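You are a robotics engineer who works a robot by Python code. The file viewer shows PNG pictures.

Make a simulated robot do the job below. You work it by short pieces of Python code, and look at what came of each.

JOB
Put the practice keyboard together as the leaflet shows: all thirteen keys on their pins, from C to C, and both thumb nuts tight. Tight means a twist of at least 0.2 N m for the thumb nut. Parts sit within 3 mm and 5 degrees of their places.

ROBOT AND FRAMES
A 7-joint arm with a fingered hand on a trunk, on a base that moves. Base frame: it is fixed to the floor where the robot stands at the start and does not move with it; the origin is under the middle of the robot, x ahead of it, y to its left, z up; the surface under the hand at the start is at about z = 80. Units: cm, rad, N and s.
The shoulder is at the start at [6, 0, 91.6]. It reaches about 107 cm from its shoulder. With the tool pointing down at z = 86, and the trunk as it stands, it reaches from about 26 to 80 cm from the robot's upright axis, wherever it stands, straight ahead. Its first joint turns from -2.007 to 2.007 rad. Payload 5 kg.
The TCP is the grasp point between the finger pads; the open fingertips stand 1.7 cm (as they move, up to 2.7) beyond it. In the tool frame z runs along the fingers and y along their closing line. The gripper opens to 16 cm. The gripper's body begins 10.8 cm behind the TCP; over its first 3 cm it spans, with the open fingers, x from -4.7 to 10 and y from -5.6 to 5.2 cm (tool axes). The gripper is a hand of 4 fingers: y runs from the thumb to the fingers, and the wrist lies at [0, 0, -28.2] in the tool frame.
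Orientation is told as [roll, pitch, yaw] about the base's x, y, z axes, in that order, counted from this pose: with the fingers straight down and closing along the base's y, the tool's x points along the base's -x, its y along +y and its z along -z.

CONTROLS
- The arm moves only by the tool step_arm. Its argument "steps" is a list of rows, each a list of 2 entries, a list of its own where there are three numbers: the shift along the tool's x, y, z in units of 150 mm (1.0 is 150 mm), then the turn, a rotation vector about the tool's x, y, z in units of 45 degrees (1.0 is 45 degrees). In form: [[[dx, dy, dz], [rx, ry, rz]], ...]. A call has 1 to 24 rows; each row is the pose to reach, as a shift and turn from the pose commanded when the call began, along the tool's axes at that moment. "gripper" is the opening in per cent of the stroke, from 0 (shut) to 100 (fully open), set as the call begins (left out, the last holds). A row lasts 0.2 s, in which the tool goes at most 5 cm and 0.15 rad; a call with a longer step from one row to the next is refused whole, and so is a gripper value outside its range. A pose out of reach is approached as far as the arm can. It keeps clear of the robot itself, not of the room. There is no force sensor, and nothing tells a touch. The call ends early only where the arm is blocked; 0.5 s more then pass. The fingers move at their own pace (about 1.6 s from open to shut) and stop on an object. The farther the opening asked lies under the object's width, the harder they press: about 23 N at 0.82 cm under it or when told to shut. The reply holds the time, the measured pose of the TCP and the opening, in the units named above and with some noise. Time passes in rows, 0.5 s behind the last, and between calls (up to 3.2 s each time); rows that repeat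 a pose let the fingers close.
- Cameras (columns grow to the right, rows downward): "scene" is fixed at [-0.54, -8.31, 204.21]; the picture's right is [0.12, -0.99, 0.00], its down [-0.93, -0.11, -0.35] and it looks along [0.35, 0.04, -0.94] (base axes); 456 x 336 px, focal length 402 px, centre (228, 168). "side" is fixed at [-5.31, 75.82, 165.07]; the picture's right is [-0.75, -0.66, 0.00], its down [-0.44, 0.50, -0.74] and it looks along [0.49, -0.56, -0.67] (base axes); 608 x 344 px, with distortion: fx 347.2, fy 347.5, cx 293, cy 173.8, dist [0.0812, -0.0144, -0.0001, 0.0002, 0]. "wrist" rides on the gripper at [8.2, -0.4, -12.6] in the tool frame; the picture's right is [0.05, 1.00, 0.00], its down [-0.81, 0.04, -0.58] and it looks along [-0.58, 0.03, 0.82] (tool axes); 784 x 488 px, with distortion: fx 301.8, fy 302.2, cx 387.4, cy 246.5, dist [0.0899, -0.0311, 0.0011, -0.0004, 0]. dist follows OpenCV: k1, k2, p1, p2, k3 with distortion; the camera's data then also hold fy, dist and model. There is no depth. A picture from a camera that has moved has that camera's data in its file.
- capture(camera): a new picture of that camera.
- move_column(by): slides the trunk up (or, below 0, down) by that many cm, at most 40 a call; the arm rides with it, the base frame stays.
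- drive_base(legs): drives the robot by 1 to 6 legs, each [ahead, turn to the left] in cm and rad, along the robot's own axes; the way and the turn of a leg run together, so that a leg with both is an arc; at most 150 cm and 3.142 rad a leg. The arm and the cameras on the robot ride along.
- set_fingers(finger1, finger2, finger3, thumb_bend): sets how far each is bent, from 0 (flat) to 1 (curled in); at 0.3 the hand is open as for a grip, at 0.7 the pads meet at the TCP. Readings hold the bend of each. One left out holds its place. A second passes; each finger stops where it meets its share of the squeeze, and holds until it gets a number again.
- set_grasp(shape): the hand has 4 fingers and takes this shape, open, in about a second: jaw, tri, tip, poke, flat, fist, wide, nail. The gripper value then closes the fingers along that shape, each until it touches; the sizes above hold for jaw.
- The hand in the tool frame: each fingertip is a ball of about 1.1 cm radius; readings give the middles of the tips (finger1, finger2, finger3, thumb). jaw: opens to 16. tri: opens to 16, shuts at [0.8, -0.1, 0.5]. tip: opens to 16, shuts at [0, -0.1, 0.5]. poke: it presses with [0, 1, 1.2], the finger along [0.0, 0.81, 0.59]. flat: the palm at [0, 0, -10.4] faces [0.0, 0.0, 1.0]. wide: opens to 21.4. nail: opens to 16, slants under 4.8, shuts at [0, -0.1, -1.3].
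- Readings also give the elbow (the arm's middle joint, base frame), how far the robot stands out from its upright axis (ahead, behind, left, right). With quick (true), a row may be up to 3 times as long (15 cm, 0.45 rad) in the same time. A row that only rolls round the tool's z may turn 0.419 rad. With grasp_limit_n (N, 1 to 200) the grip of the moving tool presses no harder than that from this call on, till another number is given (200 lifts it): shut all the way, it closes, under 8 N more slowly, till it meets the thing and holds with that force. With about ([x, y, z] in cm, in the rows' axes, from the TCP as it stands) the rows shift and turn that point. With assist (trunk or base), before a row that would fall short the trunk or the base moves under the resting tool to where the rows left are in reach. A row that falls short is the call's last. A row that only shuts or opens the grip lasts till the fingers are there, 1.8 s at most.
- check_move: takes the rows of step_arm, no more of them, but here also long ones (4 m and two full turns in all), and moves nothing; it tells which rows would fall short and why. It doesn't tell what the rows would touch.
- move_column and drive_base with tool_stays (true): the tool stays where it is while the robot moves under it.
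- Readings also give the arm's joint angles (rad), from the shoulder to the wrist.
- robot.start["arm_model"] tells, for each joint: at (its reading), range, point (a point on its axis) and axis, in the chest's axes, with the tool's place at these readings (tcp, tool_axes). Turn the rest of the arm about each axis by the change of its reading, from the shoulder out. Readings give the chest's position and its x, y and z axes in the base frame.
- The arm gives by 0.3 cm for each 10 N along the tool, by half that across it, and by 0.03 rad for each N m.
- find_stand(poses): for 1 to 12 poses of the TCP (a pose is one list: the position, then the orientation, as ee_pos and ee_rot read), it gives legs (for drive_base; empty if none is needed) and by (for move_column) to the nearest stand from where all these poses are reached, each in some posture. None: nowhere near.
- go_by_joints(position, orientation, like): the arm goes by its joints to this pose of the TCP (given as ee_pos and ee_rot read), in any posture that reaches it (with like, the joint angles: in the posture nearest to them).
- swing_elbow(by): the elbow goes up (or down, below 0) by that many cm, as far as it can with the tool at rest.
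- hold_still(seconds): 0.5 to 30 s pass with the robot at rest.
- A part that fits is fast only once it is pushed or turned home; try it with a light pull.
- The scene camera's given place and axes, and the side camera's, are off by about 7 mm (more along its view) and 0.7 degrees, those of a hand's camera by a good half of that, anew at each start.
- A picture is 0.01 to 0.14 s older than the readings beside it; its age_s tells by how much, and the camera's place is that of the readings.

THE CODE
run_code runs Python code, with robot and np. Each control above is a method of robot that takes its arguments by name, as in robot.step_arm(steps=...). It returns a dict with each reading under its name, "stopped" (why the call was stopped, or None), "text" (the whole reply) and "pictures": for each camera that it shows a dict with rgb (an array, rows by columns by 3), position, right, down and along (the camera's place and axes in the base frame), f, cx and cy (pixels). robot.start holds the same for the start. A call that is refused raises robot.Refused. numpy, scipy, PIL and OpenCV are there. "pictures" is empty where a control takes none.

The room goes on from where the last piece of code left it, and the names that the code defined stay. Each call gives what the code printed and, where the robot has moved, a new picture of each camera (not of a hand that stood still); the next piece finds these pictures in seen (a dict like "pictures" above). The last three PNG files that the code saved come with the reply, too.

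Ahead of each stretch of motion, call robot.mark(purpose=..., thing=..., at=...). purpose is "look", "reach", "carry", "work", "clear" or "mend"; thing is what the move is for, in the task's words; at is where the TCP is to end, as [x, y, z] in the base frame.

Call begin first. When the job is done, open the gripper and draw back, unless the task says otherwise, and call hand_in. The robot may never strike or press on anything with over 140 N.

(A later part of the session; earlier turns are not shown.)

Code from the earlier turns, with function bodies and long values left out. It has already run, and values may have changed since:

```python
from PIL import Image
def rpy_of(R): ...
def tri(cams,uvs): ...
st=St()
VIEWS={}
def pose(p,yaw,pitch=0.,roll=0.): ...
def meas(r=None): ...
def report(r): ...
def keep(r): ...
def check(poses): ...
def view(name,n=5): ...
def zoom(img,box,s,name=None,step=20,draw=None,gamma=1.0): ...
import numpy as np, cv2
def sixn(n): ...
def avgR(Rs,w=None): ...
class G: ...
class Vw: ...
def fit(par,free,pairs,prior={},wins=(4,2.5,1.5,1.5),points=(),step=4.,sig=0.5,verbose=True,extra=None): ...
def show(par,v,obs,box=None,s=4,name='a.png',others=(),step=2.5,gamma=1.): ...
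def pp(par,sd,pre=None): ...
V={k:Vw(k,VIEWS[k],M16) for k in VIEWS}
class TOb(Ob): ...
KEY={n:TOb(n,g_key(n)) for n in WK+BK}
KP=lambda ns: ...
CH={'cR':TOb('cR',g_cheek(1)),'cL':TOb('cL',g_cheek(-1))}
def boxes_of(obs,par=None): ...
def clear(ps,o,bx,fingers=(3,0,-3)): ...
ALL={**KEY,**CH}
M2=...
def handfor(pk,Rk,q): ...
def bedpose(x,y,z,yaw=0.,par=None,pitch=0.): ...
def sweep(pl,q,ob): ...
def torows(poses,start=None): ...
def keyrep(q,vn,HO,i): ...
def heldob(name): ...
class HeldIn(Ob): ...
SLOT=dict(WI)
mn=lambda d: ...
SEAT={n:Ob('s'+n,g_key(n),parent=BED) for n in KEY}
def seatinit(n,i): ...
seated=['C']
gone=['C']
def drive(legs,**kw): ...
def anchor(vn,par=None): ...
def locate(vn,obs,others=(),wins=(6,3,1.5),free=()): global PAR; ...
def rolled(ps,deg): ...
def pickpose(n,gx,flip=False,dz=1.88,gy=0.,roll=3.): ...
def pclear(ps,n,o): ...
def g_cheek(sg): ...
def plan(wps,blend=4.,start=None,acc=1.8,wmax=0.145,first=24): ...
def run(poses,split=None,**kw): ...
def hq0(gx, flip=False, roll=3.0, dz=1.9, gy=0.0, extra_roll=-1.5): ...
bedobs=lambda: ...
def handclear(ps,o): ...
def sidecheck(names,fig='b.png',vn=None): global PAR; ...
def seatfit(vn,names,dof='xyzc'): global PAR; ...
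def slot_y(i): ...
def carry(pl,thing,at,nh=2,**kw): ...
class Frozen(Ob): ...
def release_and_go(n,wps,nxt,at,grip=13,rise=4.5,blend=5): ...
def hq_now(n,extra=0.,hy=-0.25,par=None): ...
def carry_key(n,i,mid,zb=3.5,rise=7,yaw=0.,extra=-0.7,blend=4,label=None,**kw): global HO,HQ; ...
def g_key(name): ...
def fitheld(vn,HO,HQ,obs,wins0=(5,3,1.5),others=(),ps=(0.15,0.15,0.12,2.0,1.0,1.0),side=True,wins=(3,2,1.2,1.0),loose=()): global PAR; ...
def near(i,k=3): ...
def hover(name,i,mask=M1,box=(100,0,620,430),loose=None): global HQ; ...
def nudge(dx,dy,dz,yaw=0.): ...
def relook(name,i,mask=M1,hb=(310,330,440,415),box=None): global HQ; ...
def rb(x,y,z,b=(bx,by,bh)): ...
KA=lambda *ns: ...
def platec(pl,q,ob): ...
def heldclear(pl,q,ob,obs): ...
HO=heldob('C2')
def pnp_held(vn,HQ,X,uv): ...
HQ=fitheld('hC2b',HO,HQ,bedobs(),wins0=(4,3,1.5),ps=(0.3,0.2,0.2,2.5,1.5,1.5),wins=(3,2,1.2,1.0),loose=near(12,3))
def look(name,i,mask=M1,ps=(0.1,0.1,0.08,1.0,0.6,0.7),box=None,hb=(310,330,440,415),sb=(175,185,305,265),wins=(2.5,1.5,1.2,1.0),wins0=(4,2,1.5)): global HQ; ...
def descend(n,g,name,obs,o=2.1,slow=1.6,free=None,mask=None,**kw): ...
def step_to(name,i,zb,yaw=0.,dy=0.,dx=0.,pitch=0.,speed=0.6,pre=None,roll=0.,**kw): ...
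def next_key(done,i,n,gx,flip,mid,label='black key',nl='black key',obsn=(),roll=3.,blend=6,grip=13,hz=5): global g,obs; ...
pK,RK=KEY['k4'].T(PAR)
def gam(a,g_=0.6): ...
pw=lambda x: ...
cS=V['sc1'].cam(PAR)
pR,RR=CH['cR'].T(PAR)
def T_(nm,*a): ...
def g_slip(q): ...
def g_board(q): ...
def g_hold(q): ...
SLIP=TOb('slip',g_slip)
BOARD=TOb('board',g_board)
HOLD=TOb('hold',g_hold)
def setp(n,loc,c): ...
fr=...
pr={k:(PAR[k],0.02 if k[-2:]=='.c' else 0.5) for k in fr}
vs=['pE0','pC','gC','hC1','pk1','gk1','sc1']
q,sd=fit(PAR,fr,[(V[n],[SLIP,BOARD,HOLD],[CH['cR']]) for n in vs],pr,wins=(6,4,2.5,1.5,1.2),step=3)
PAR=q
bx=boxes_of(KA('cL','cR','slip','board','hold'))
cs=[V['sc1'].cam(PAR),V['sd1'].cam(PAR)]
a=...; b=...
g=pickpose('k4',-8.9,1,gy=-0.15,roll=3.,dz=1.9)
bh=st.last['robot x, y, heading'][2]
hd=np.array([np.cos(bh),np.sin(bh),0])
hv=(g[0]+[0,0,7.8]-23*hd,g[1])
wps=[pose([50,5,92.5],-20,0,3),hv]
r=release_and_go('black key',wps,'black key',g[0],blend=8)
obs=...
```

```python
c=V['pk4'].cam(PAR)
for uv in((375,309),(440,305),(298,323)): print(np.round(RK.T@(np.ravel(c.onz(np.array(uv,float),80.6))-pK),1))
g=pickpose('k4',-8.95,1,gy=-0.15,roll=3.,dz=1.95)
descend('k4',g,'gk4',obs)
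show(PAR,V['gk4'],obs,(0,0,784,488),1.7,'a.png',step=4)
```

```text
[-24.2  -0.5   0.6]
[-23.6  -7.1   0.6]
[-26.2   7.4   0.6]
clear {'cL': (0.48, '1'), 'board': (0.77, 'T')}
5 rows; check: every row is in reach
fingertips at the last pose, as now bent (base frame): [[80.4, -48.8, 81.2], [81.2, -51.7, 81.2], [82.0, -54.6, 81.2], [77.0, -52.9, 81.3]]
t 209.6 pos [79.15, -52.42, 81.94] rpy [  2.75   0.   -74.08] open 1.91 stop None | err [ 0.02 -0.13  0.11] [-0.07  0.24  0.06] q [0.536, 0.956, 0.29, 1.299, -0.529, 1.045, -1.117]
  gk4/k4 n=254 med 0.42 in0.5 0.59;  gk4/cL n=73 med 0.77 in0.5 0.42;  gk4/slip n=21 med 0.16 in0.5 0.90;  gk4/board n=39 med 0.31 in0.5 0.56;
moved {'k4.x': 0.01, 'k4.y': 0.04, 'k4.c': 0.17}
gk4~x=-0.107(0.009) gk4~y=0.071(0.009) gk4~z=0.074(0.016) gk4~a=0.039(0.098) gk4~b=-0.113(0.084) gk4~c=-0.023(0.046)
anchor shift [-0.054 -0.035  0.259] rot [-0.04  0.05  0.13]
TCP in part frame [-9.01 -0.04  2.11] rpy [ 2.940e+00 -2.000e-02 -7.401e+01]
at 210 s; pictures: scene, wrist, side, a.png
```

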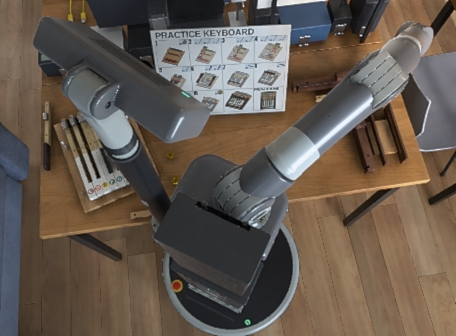

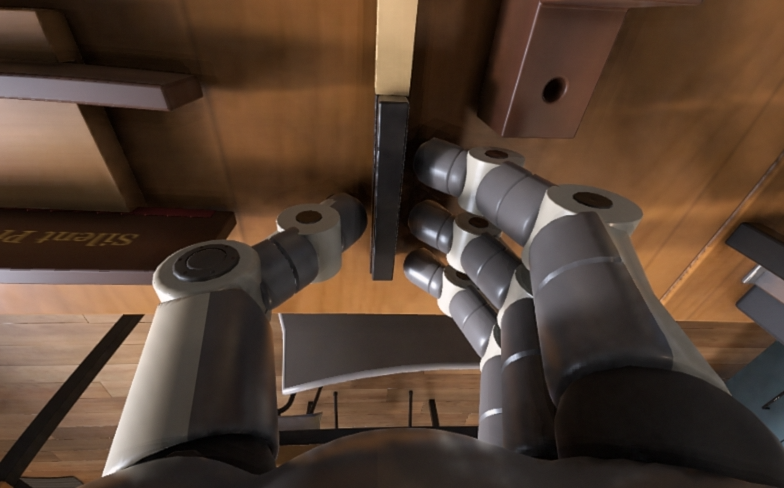

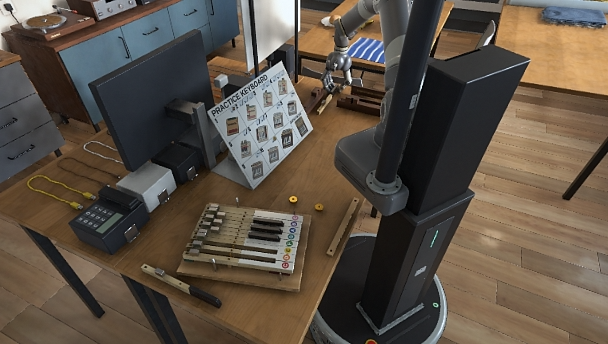

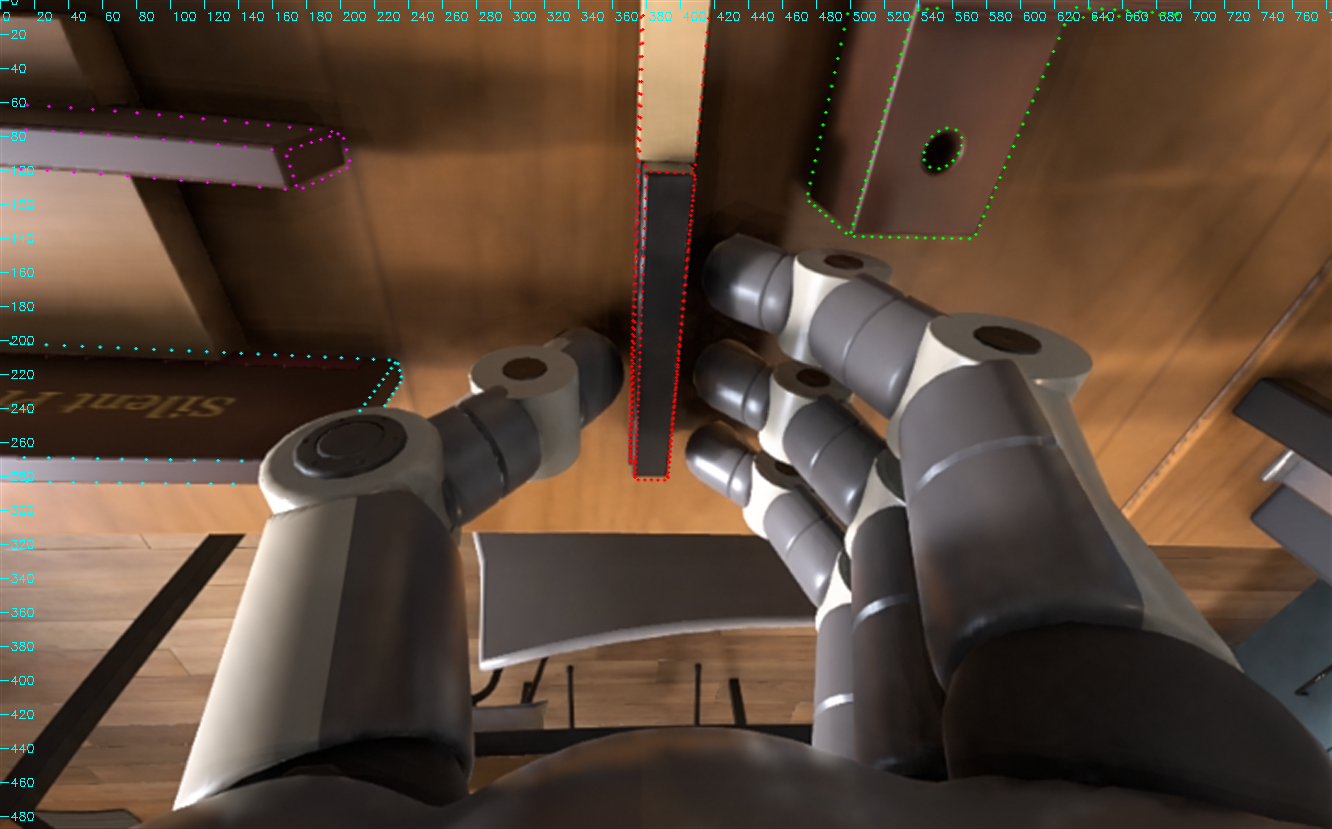

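```python
pK,RK=KEY['k4'].T(PAR);p0,R_0=st.p.copy(),st.R.copy()
tg=(p0-7.5*RK[:,0]+[0,0,0.08],R_0)
pl=plan([(*tg,2.5)]);r=check(pl)
if 'every row' in r['text']:
    robot.mark(purpose='work',thing='black key',at=list(map(float,tg[0])))
    run([(st.p,st.R)]*2+pl,gripper=0)
    robot.mark(purpose='reach',thing='black key',at=list(map(float,p0)))
    run([(st.p,st.R)]+plan([(p0+[0,0,-0.1],R_0,2.5)]),gripper=14)
    PAR['k4.x']-=7.5*RK[0,0];PAR['k4.y']-=7.5*RK[1,0]
    view('gk4b',4);V['gk4b']=Vw('gk4b',VIEWS['gk4b'],M2)
    locate('gk4b',obs[1:],others=obs[:1],wins=(4,2,1.3))
    pr={k:(PAR[k],0.4 if k[-1]!='c' else 0.03) for k in KP(['k4'])}
    PAR,sd=fit(PAR,KP(['k4']),[(V['gk4b'],KA('k4'),[])],pr,wins=(8,5,3,1.5))
    pK,RK=KEY['k4'].T(PAR);print('TCP',np.round(RK.T@(st.p-pK),2),np.degrees(rpy_of(st.R)),np.degrees(PAR['k4.c']))
    show(PAR,V['gk4b'],obs,(0,0,784,488),1.7,'a.png',step=4)
```

```text
4 rows; check: every row is in reach
fingertips at the last pose, as now bent (base frame): [[82.4, -56.1, 81.3], [83.3, -58.9, 81.3], [84.1, -61.8, 81.3], [79.1, -60.1, 81.4]]
t 212.0 pos [81.11, -59.49, 81.85] rpy [  2.81   0.17 -73.91] open 0.9 stop None | err [-0.04  0.04 -0.32] [0.15 0.18 0.1 ] q [0.539, 1.134, 0.267, 0.93, -0.574, 1.271, -1.299]
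t 214.4 pos [79.16, -52.4, 81.91] rpy [  2.75  -0.29 -73.85] open 2.32 stop None | err [ 0.08 -0.08 -0.08] [-0.31  0.11  0.16] q [0.527, 0.955, 0.279, 1.297, -0.525, 1.044, -1.119]
  gk4b/cL n=53 med 0.21 in0.5 0.72;  gk4b/slip n=20 med 0.17 in0.5 0.85;  gk4b/board n=41 med 0.39 in0.5 0.56;
gk4b~x=-0.020(0.011) gk4b~y=-0.075(0.007) gk4b~z=0.085(0.021) gk4b~a=0.019(0.104) gk4b~b=-0.049(0.097) gk4b~c=0.184(0.035)
anchor shift [ 0.049 -0.123  0.095] rot [-0.31  0.09  0.35]
  gk4b/k4 n=333 med 0.39 in0.5 0.59;
TCP [-1.7  -0.06  2.1 ] [  2.76907317  -0.29688067 -73.6648382 ] 106.0872971425436
at 214 s; pictures: scene, wrist, side, a.png
```

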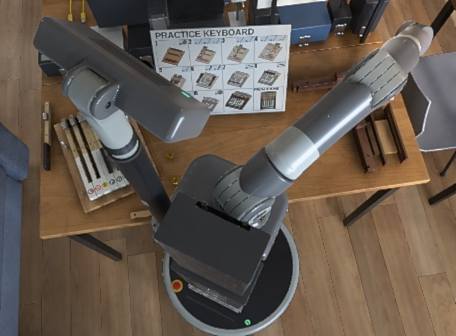

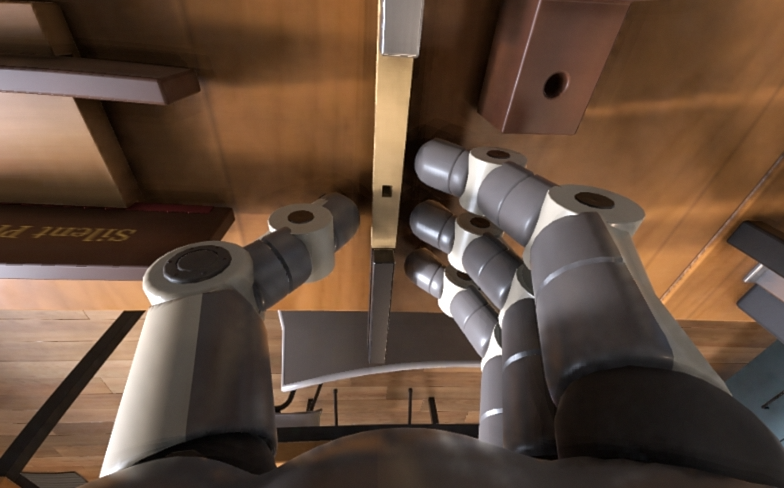

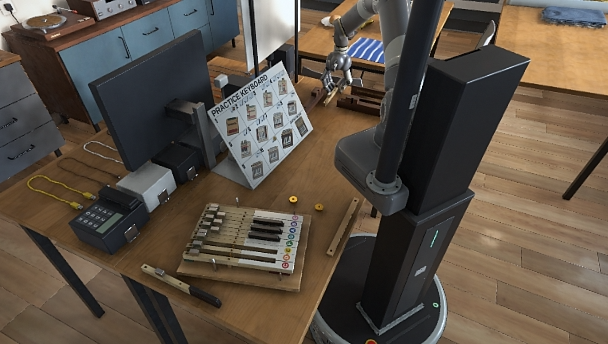

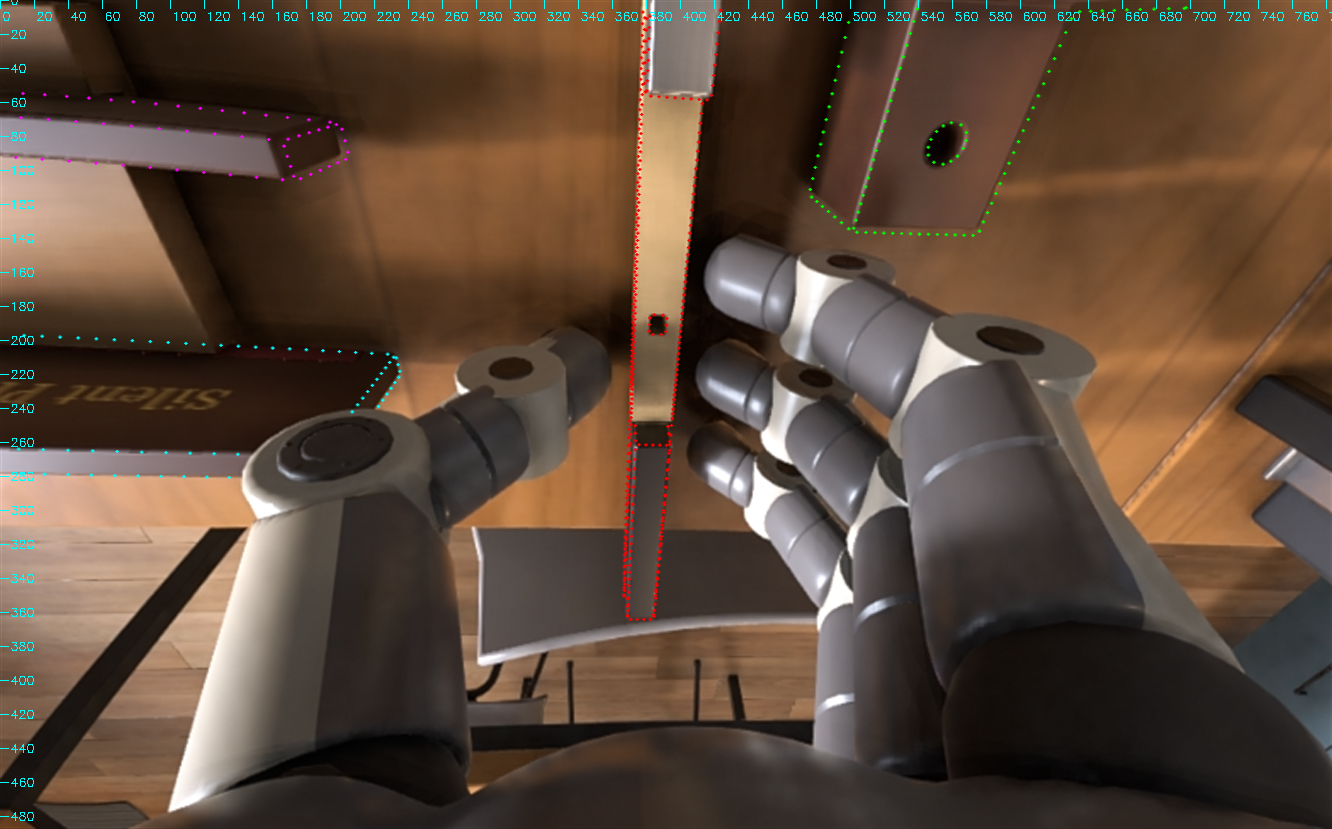

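```python
def carry_key(n,i,mid,zb=3.5,rise=7,yaw=0.,extra=-0.7,blend=4,label=None,minclear=2.0,**kw):
    global HO,HQ
    HO=heldob(n);HQ=hq_now(n,extra);SLOT[n]=i
    hv=handfor(*bedpose(0,slot_y(i),zb,yaw),HQ)
    wps=[(st.p+[0,0,rise],st.R)]+mid+[(hv[0]+[0,0,3],hv[1]),(*hv,2.0)]
    pl=plan(wps,blend=blend,first=22);print(plan.split);r=check(pl);sweep(pl,HQ,HO);platec(pl,HQ,HO)
    heldclear(pl[3:],HQ,HO,[ALL[m] for m in ALL if m!=n and m not in gone])
    if 'every row' not in r['text']: return
    carry(pl,label or 'key '+n,hv[0]-[0,0,2]);gone.append(n);hover('h'+n,i,**kw)
carry_key('k4',1,[pose([63,-39,92],-80,0,4),pose([56,-5,92],-100,0,4),pose([48,28,92.5],-135,0,4)],zb=4.3,rise=8.5,extra=-1.3,blend=7,label='black key',box=(130,0,650,430))
```

```text
expected in hand [-1.71 -0.25 -2.01] [  4.1  -0.3 179.7]
[15, 15]
30 rows; check: every row is in reach
fingertips at the last pose, as now bent (base frame): [[47.2, 43.8, 88.9], [44.6, 42.2, 88.9], [42.1, 40.6, 88.9], [42.1, 46.3, 88.9]]
held part/hand to leaflet 6.2, to shoulder axis 21.9
to trunk plate 3.1
held part to others {}
t 219.2 pos [57.16, -7.98, 91.94] rpy [  3.72  -0.11 -98.55] open 0.85 stop None | err [ 0.51  0.26 -0.07] [-0.07  0.29 -0.22] q [0.208, -0.026, 0.613, 2.56, -0.162, 0.627, 0.052]
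t 219.6 pos [57.16, -8.03, 91.92] rpy [  3.5    0.23 -98.61] open 0.85 stop None | err [ 14.43 -51.79   2.61] [ 0.78  0.19 49.72] q [0.211, -0.024, 0.607, 2.56, -0.15, 0.627, 0.037]
H.x=-1.695(0.012) H.y=-0.341(0.015) H.z=-1.793(0.021) H.a=4.743(0.363) H.b=-0.672(0.106) H.c=179.879(0.056) hk4~x=-0.055(0.074) hk4~y=0.081(0.071) hk4~z=-0.119(0.072) hk4~a=-0.042(0.112) hk4~b=0.005(0.115) hk4~c=0.013(0.113)
H:0.46 H:0.23
  C x -0.07 | y: front 0.02, -12.5 0.02, hole 0.03, slot 0.04
  E x 0.04 | y: front -0.01, -12.5 -0.01, hole -0.00, slot 0.00
  D x 0.04 | y: front -0.08, -12.5 -0.06, hole -0.02, slot 0.02
  F x 0.04 | y: front 0.01, -12.5 0.01, hole 0.02, slot 0.03
  k1 x 0.00 | y: front 0.00, -12.5 0.00, hole 0.00, slot 0.00
hole [-15.43  -50.233   7.005] slot [-19.564 -41.341   7.184] head [ -9.21  -63.609   6.737] rpy [ 1.24 -0.88 49.86]
anchor shift [ 14.386 -51.645   2.478] rot [ 0.75  0.2  49.69]
at 220 s; pictures: scene, wrist, side, a.png
```

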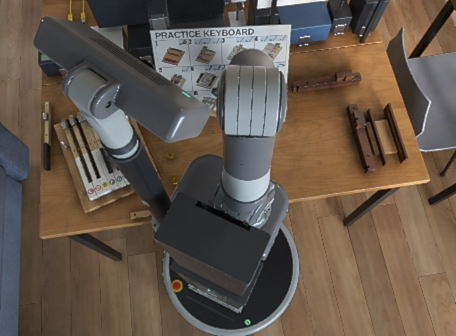

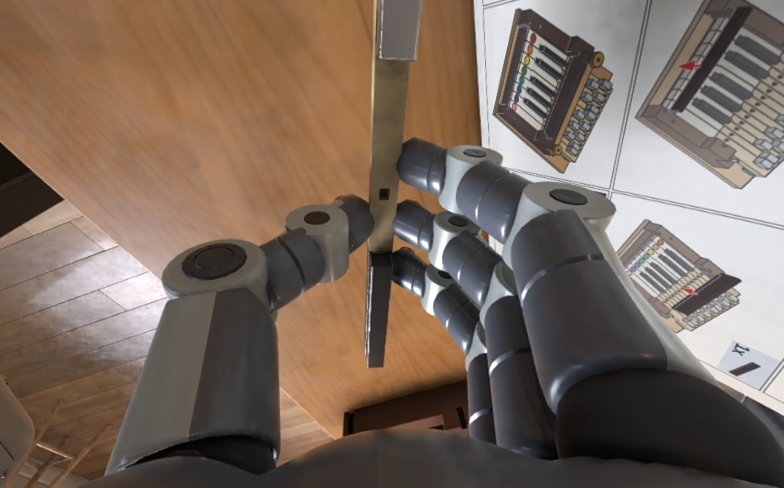

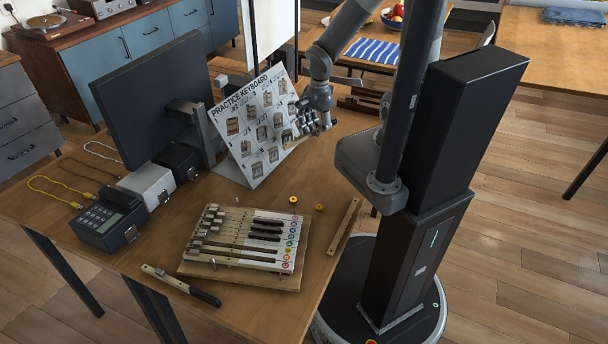

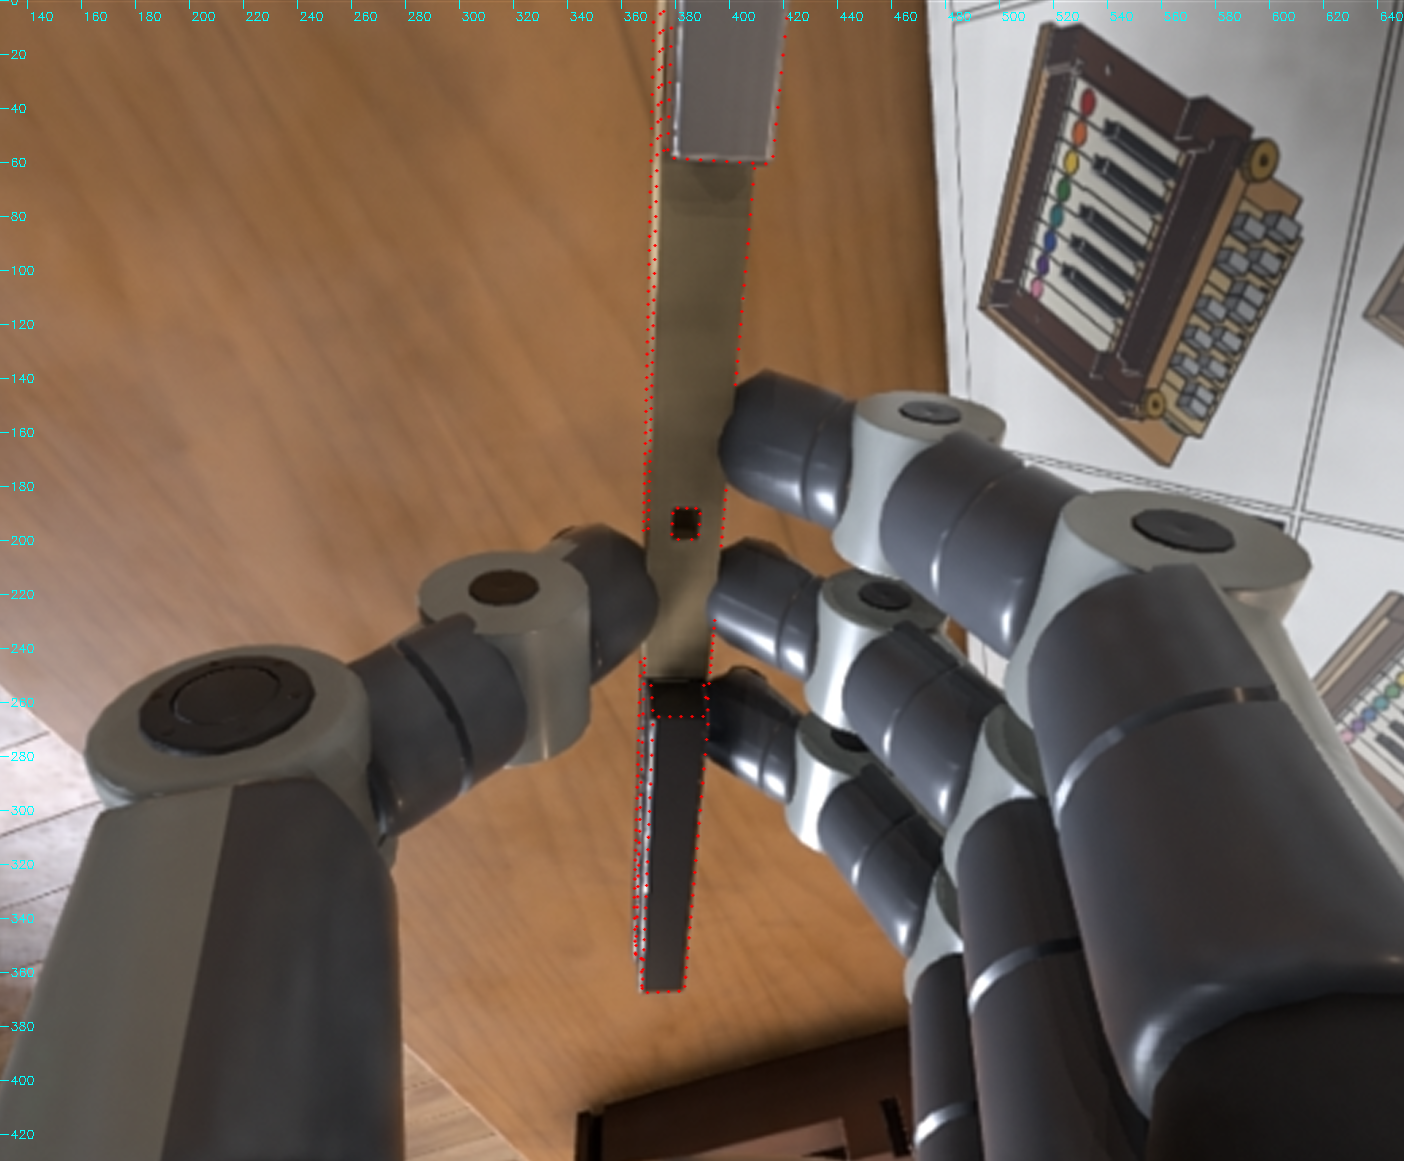

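```python
print(st.last['text'][:900])
def run(poses,split=None,**kw):
    if split is None: split=[len(poses)] if len(poses)<=24 else (plan.split if sum(plan.split)==len(poses) and max(plan.split)<=24 else [len(c) for c in np.array_split(np.arange(len(poses)),int(np.ceil(len(poses)/24)))])
    k=0
    for n in split:
        ch=poses[k:k+n];k+=n
        r=robot.step_arm(steps=torows(ch),**kw); keep(r);kw.pop('gripper',None)
        st.p,st.R=ch[-1]
        report(r)
        if r['stopped'] or np.linalg.norm(meas(r)[0]-st.p)>2.0:
            print(r['text'][:600]); st.p,st.R=meas(r); raise RuntimeError('stopped: '+str(r['stopped']))
        if k<len(poses):   # keep the bookkeeping on the measured pose between two calls
            pm,Rm=meas(r);st.R=avgR([st.R,Rm],[1,2]);st.p=(st.p+2*pm)/3
    return r
def shoulder(pl):
    bx,by,bh=st.last['robot x, y, heading'];sh=np.array([bx+6*np.cos(bh),by+6*np.sin(bh),st.last['chest position'][2]+0.2])
    d=[np.linalg.norm(p+R@[0,0,-28.2]-sh) for p,R in pl];print('shoulder-wrist %.1f..%.1f'%(min(d),max(d)));return min(d)
shoulder([(st.p,st.R)])
hv=handfor(*bedpose(0,slot_y(1),4.3,0),HQ)
wps=[pose([58.5,2,92],-104,0,3),pose([51,27,92.5],-133,0,4),(hv[0]+[0,0,3],hv[1]),(*hv,2.0)]
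pl=plan(wps,blend=7);r=check(pl);shoulder(pl);sweep(pl,HQ,HO);platec(pl,HQ,HO)
```

```text
time: 219.6
ee_pos: [57.16, -8.03, 91.92]
ee_rot: [0.061, 0.004, -1.721]
opening: 0.85
shape: jaw
bend: [0.7, 0.7, 0.7, 0.66]
fingertips: [[2.94, 1.17, 0.65], [0.03, 1.09, 0.54], [-3.01, 1.11, 0.58], [-0.01, -1.8, 0.35]]
joint angles: [0.211, -0.024, 0.607, 2.56, -0.15, 0.627, 0.037]
elbow: [30.23, -9.01, 150.16]
out of reach, approached as far as the arm can: row 1 (row 1: joint 4 at its end (1 is at the shoulder); short by 1.5 cm and 0.017 rad)
joints allow a turn about the tool's z of: [2.967, -2.967]
trunk travel left (down, up): [-72.3, 26.7]
robot x, y, heading: [20.91, -7.42, -0.344]
stands out: [41.0, 30.2, 34.5, 34.5]
chest position: [21.07, -7.42, 111.41]
chest axes: [[0.9423, -0.3348, 0.0], [0.3348, 0.9423, -0.0002], [0.0001, 0.0001, 1.0]]
shoulder-wrist 30.1..30.1
15 rows; check: every row is in reach
fingertips at the last pose, as now bent (base frame): [[46.2, 44.1, 88.7], [43.6, 42.6, 88.7], [41.0, 41.1, 88.8], [42.1, 45.1, 88.8]]
shoulder-wrist 30.4..57.8
held part/hand to leaflet 3.8, to shoulder axis 23.0
to trunk plate 6.3
at 220 s; pictures: scene, wrist, side
```

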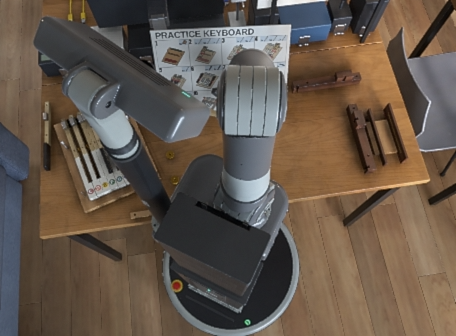

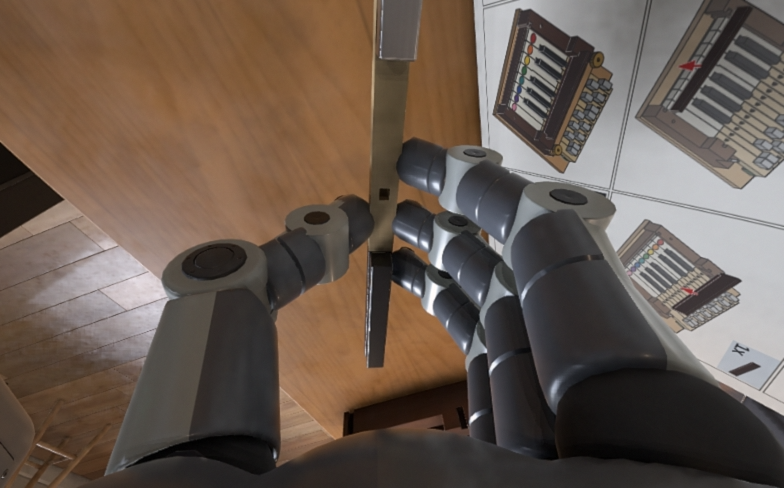

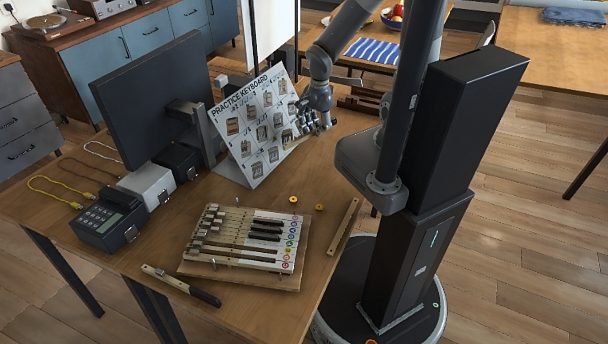

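```python
hv=handfor(*bedpose(0,slot_y(1),5.0,0),HQ)
wps=[pose([58.7,2,92],-104,0,3),pose([51,27,92.7],-133,0,4),(hv[0]+[0,0,2.5],hv[1]),(*hv,2.0)]
pl=plan(wps,blend=7);r=check(pl)
robot.mark(purpose='carry',thing='black key',at=list(map(float,hv[0]-[0,0,3])))
run(pl)
hover('hk4b',1,box=(130,0,650,430))
```

```text
15 rows; check: every row is in reach
fingertips at the last pose, as now bent (base frame): [[46.2, 44.1, 89.4], [43.6, 42.6, 89.4], [41.0, 41.1, 89.5], [42.1, 45.1, 89.5]]
t 223.1 pos [42.96, 43.66, 89.86] rpy [   4.76   -0.52 -148.34] open 0.84 stop None | err [ 0.17 -0.04  0.05] [ 0.07 -0.15  0.17] q [-1.169, 0.703, 0.646, 1.688, -0.864, 1.176, 2.389]
H.x=-1.644(0.011) H.y=-0.282(0.015) H.z=-1.856(0.016) H.a=3.424(0.379) H.b=0.339(0.156) H.c=180.150(0.062) hk4b~x=-0.016(0.006) hk4b~y=-0.084(0.007) hk4b~z=0.063(0.005) hk4b~a=-0.147(0.030) hk4b~b=0.028(0.028) hk4b~c=-0.051(0.022)
H:0.45 bed:0.12 sC:0.09 sE:0.23 sD:0.24 sF:0.20 sG:0.65 sA:0.30 sB:0.31 sC2:0.43 sk2:0.26 sk3:0.26 sk1:0.23 k5:0.15 H:0.21
  C x -0.07 | y: front 0.03, -12.5 0.03, hole 0.03, slot 0.04
  E x 0.05 | y: front 0.07, -12.5 0.05, hole 0.01, slot -0.03
  D x 0.05 | y: front -0.03, -12.5 -0.03, hole -0.01, slot -0.00
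  F x 0.07 | y: front 0.12, -12.5 0.10, hole 0.05, slot 0.00
  k1 x 0.01 | y: front 0.01, -12.5 0.01, hole 0.01, slot 0.02
hole [ 0.056 -0.282  5.042] slot [ 0.054 -0.236  4.849] head [ 0.058 -0.352  5.332] rpy [-1.36  0.95  0.23]
anchor shift [ 0.204 -0.132  0.097] rot [ 0.01 -0.09  0.04]
at 223 s; pictures: scene, wrist, side, a.png
```

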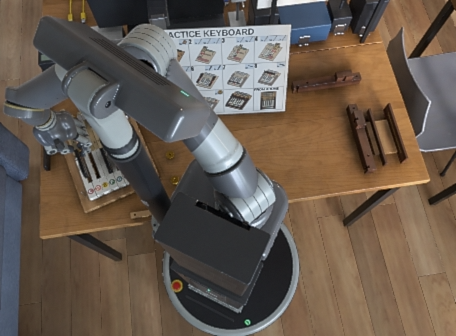

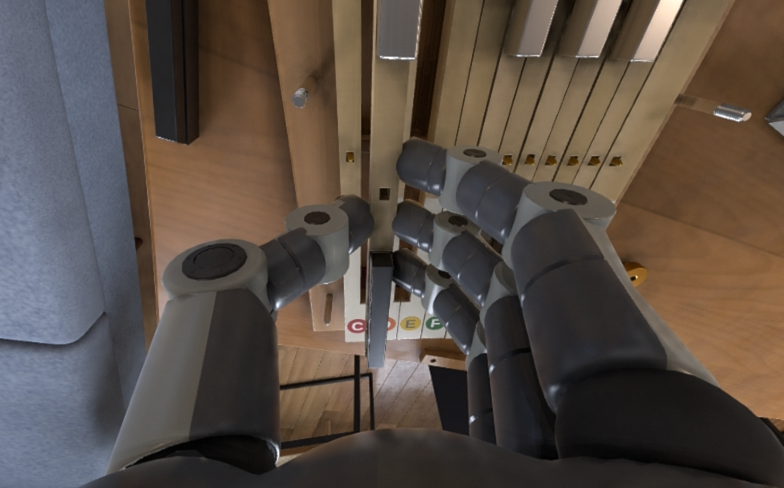

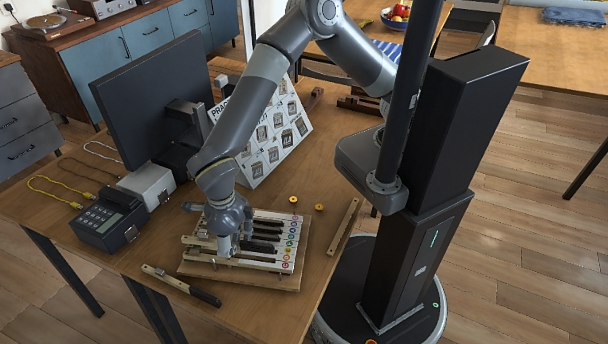

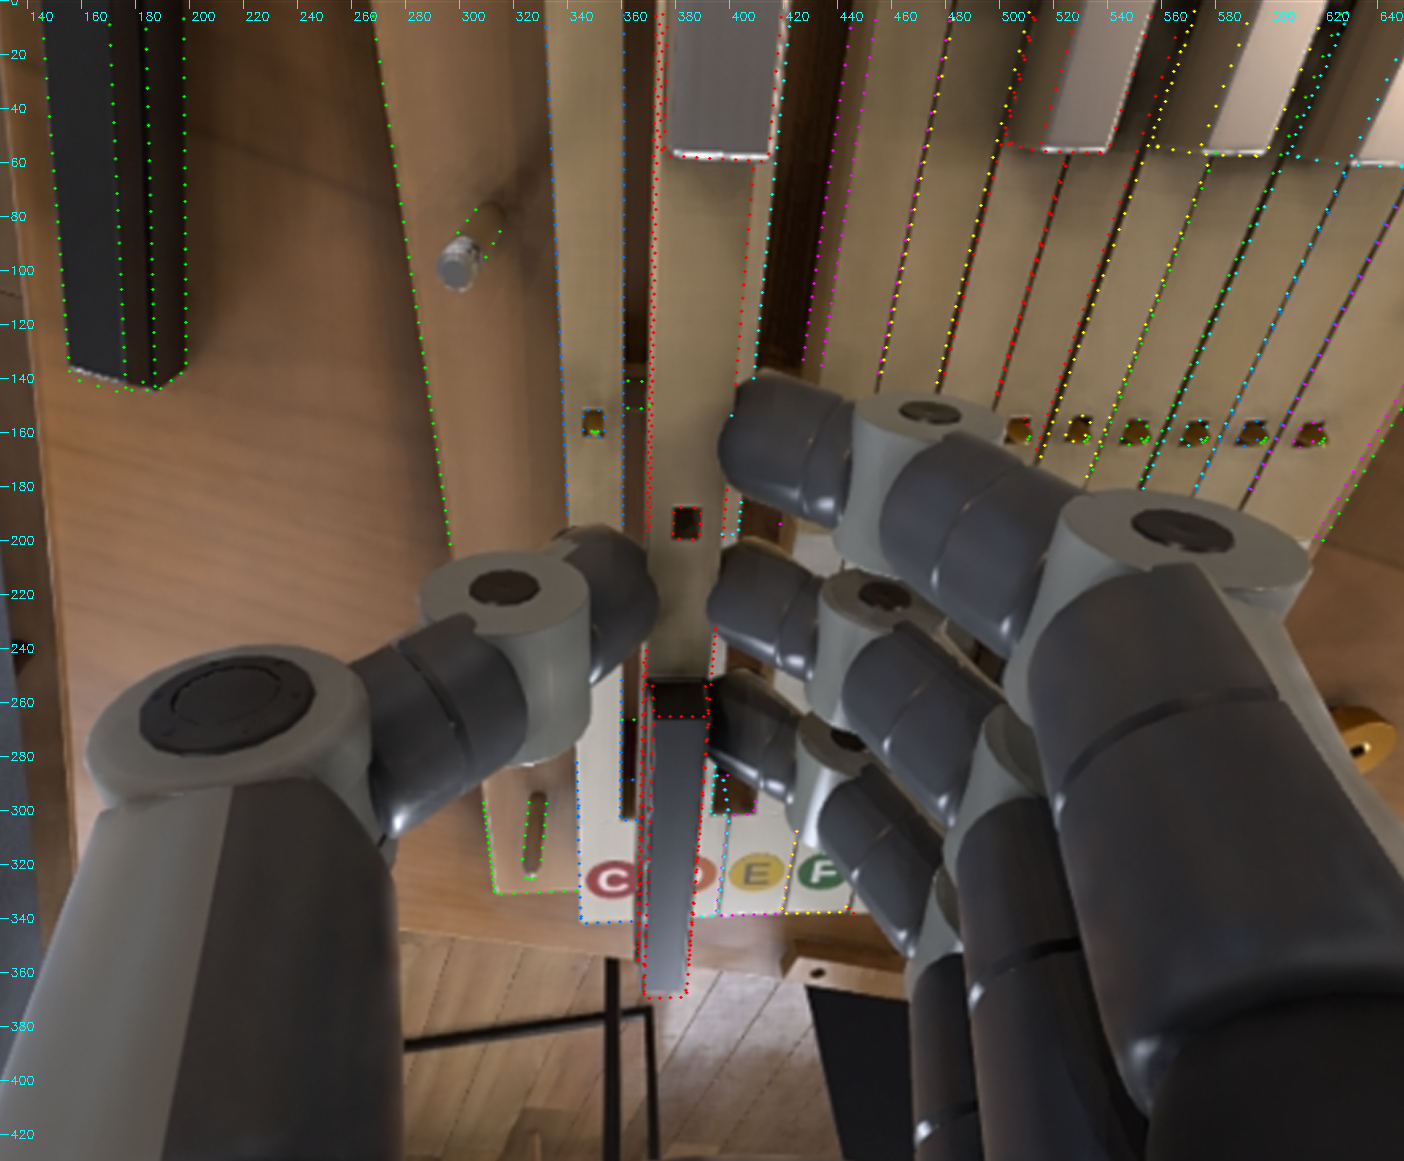

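```python
print({k:round(v,3) for k,v in PAR.items() if k.startswith('k_') or k.startswith('w_') or (('.' not in k) and '~' not in k and not k.startswith(('b_','c_','r_','s_','n_','h_')))})
a=show(HQ,V['hk4b'],[HO],(355,230,405,380),8,None,step=5,gamma=0.6);b=show(HQ,V['hk4b'],[HO],(360,0,430,150),8,None,step=5,gamma=0.8)
c=gam(zoom(V['hk4'].img,(355,230,405,380),8,None))
Image.fromarray(np.hstack([a,c,b])).save('a.png')
```

```text
{'l_h': 30.063, 'l_w': 42.031, 'k_w': 1.282, 'k_H': 1.759, 'k_cov': -0.041, 'k_ww': 1.205, 'k_hw': 2.298, 'k_xw': -2.736, 'k_xb': 12.77, 'k_xf': -17.5, 'k_xh': -12.51, 'k_wx': 8.304, 'k_wxb': 5.302, 'k_wl': 2.375, 'k_wh': 1.559, 'k_bx1': -3.25, 'k_bx0': -12.337, 'k_bx2': -12.035, 'k_bw': 1.025, 'k_bh': 1.123, 'k_hole': 0.467, 'k_holel': 0.586, 'k_slot': 0.784, 'tz': 79.98, 'k_bx3': -3.336}
at 223 s; pictures: a.png
```

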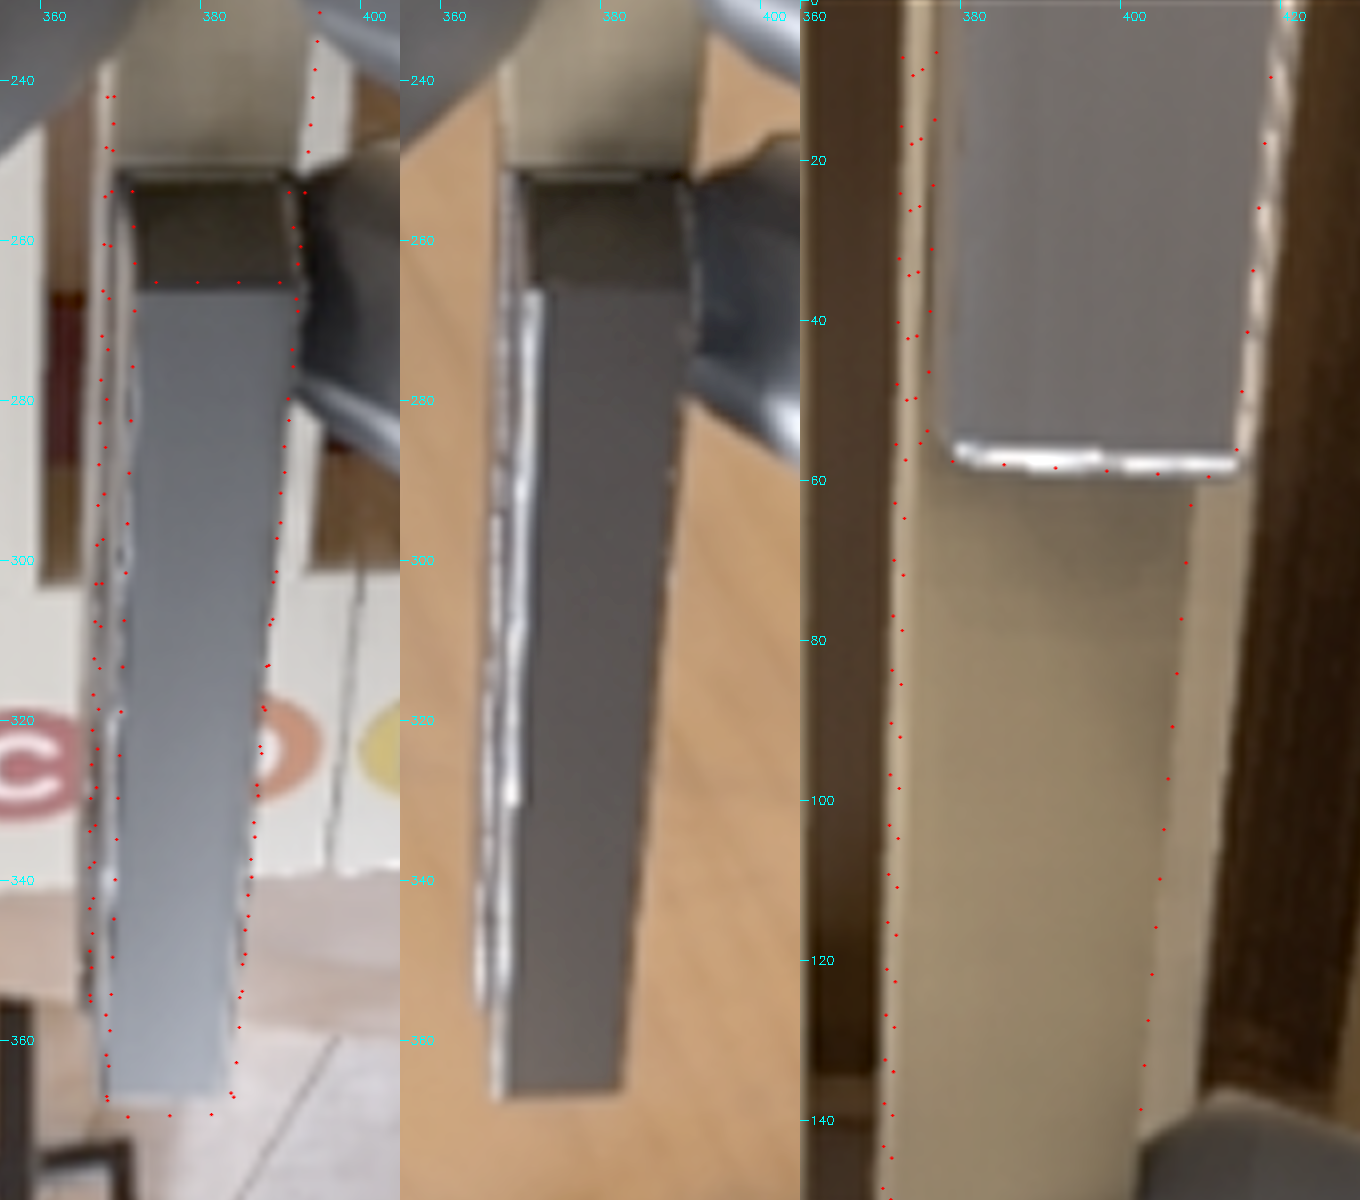

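```python
q=dict(PAR);q.update({'H.x':-1.695,'H.y':-0.341,'H.z':-1.793,'H.a':np.radians(4.743),'H.b':np.radians(-0.672),'H.c':np.radians(179.879)})
fr=sixn('H.')+['k_bx2','k_bx3','k_bh','k_bw']
pr={k:(q[k],s_) for k,s_ in zip(fr,(0.1,0.05,0.15,0.015,0.015,0.005,0.1,0.05,0.03,0.03))}
q,sd=fit(q,fr,[(V['hk4'],[HO],[]),(V['hk4s'],[HeldIn(HO,'hk4')],[]),(V['hk4bs'],[HeldIn(HO,'hk4b')],[SEAT[n] for n in seated])],pr,wins=(2,1.5,1.2,1.0),step=2.5)
pp(q,sd,('H.','k_b'));keyrep(q,'hk4b',HO,1)
a=show(q,V['hk4b'],[HO],(355,230,405,380),8,None,step=5,gamma=0.6);b=show(q,V['hk4b'],[HO],(360,0,430,150),8,None,step=5,gamma=0.8);c=show(q,V['hk4b'],[HO],(360,100,420,250),8,None,step=5,gamma=0.8)
Image.fromarray(np.hstack([a,b,c])).save('a.png')
show(q,V['hk4bs'],[HeldIn(HO,'hk4b')],(170,215,300,275),10,'b.png',step=3);
```

```text
hk4/H n=427 med 0.35 in0.5 0.62;  hk4s/H n=54 med 0.28 in0.5 0.83;  hk4bs/H n=102 med 0.19 in0.5 0.90;
H.x=-1.641(0.010) H.y=-0.346(0.013) H.z=-1.858(0.015) H.a=4.979(0.312) H.b=0.052(0.134) H.c=179.831(0.051) k_bx2=-11.893(0.050) k_bx3=-3.382(0.030) k_bh=1.116(0.025) k_bw=1.004(0.017)
hole [ 0.053 -0.219  5.035] slot [ 0.052 -0.233  4.906] head [ 0.054 -0.198  5.229] rpy [ 0.19  0.64 -0.07]
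at 223 s; pictures: a.png, b.png
```

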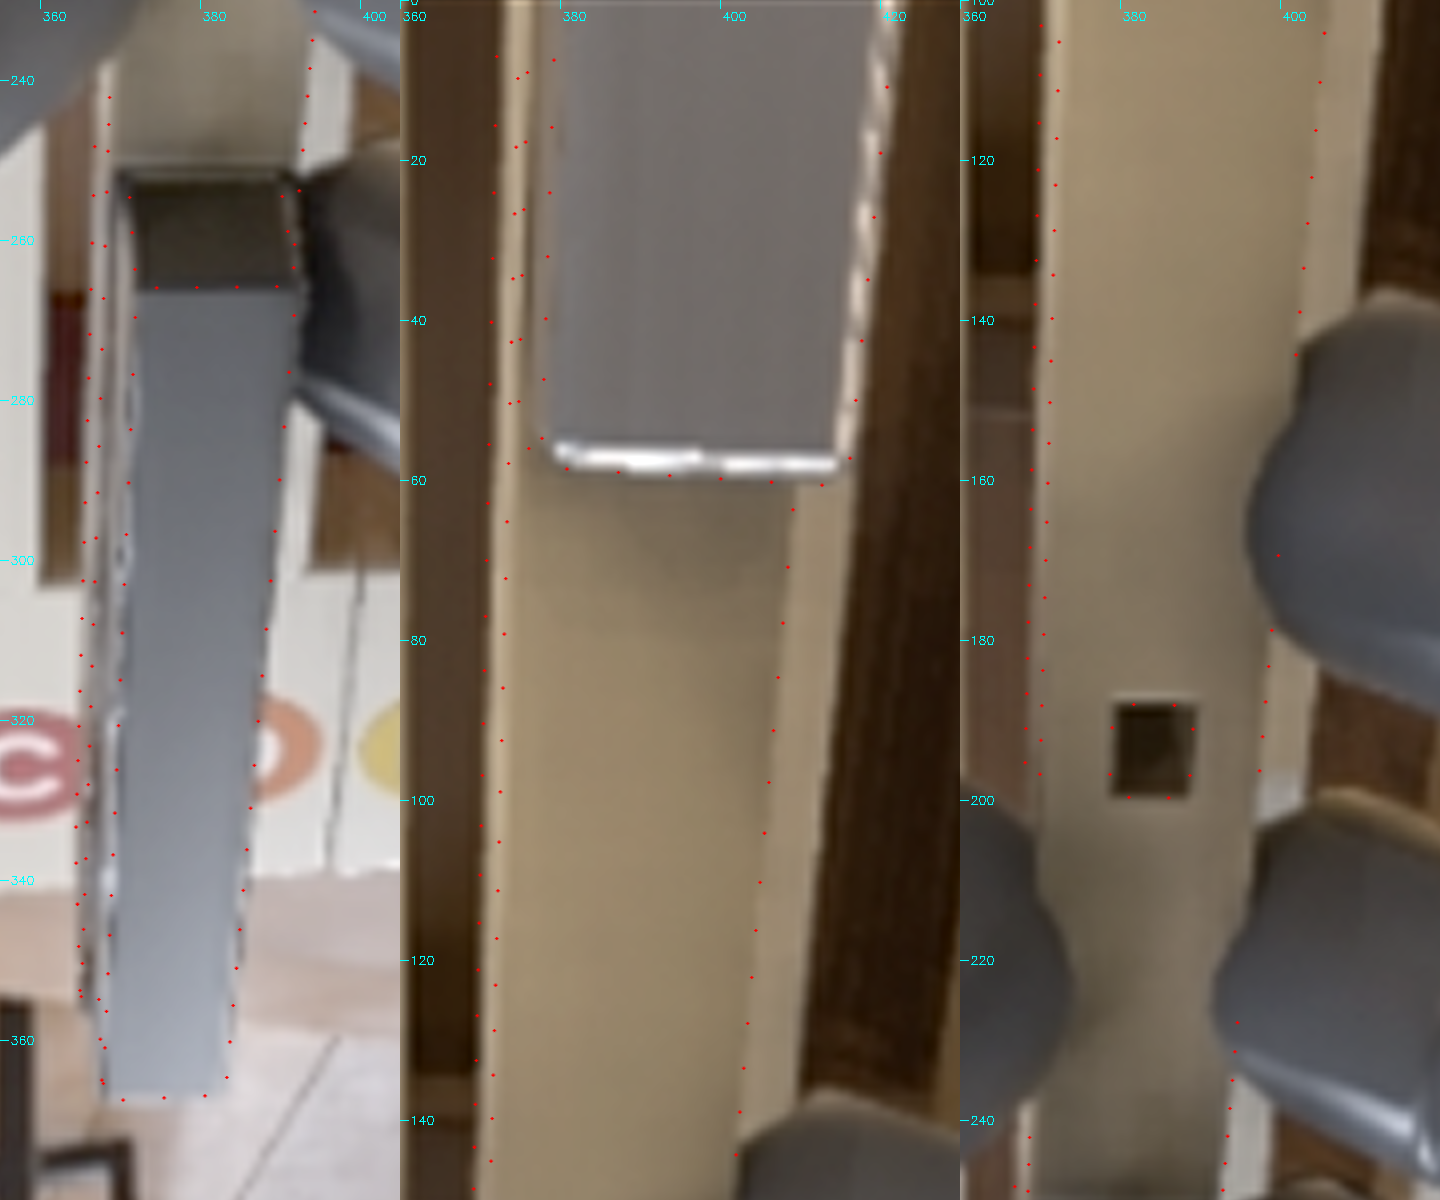

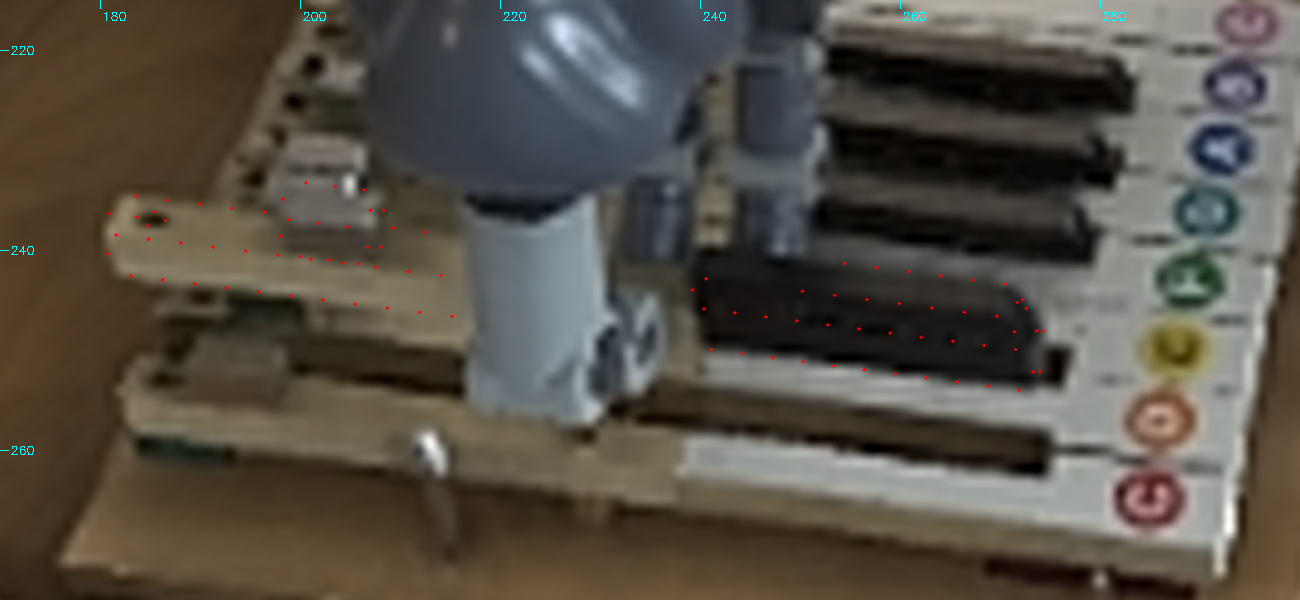

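```python
PAR.update({k:q[k] for k in ['k_bx2','k_bx3','k_bh','k_bw']});HQ=dict(PAR);HQ.update({k:q[k] for k in sixn('H.')})
tight=dict(ps=(0.03,0.01,0.03,0.2,0.5,0.05),wins=(2,1.5,1.2,1.0),hb=(335,300,425,380),sb=(170,205,300,285))
step_to('sk41',1,3.55,yaw=0.0,dx=0.04,dy=0.01,speed=0.7,**tight)
```

```text
hand clearance {}
t 224.1 pos [42.88, 43.75, 88.4] rpy [   5.21    0.17 -148.4 ] open 0.84 stop None | err [ 0.03 -0.   -0.  ] [-0.13 -0.24  0.  ] q [-1.194, 0.723, 0.625, 1.693, -0.881, 1.147, 2.428]
H.x=-1.644(0.009) H.y=-0.339(0.006) H.z=-1.852(0.013) H.a=5.012(0.150) H.b=0.340(0.124) H.c=179.858(0.039) sk41~x=0.004(0.005) sk41~y=0.008(0.004) sk41~z=0.040(0.004) sk41~a=-0.022(0.021) sk41~b=0.106(0.021) sk41~c=-0.060(0.016)
H:0.35 bed:0.17 sC:0.15 sE:0.29 sD:0.14 sF:0.20 sG:0.62 sA:0.30 sB:0.29 sC2:0.39 sk2:0.48 sk3:0.28 sk1:0.17 k5:0.18 H:0.18
  C x -0.08 | y: front 0.03, -12.5 0.03, hole 0.03, slot 0.04
  D x 0.07 | y: front -0.04, -12.5 -0.03, hole -0.01, slot 0.00
hole [0.038 0.023 3.55 ] slot [0.038 0.011 3.503] head [0.038 0.04  3.619] rpy [-0.16  0.23 -0.06]
anchor shift [-0.02   0.02  -0.009] rot [-0.13 -0.15 -0.06]
at 224 s; pictures: scene, wrist, side, a.png
```

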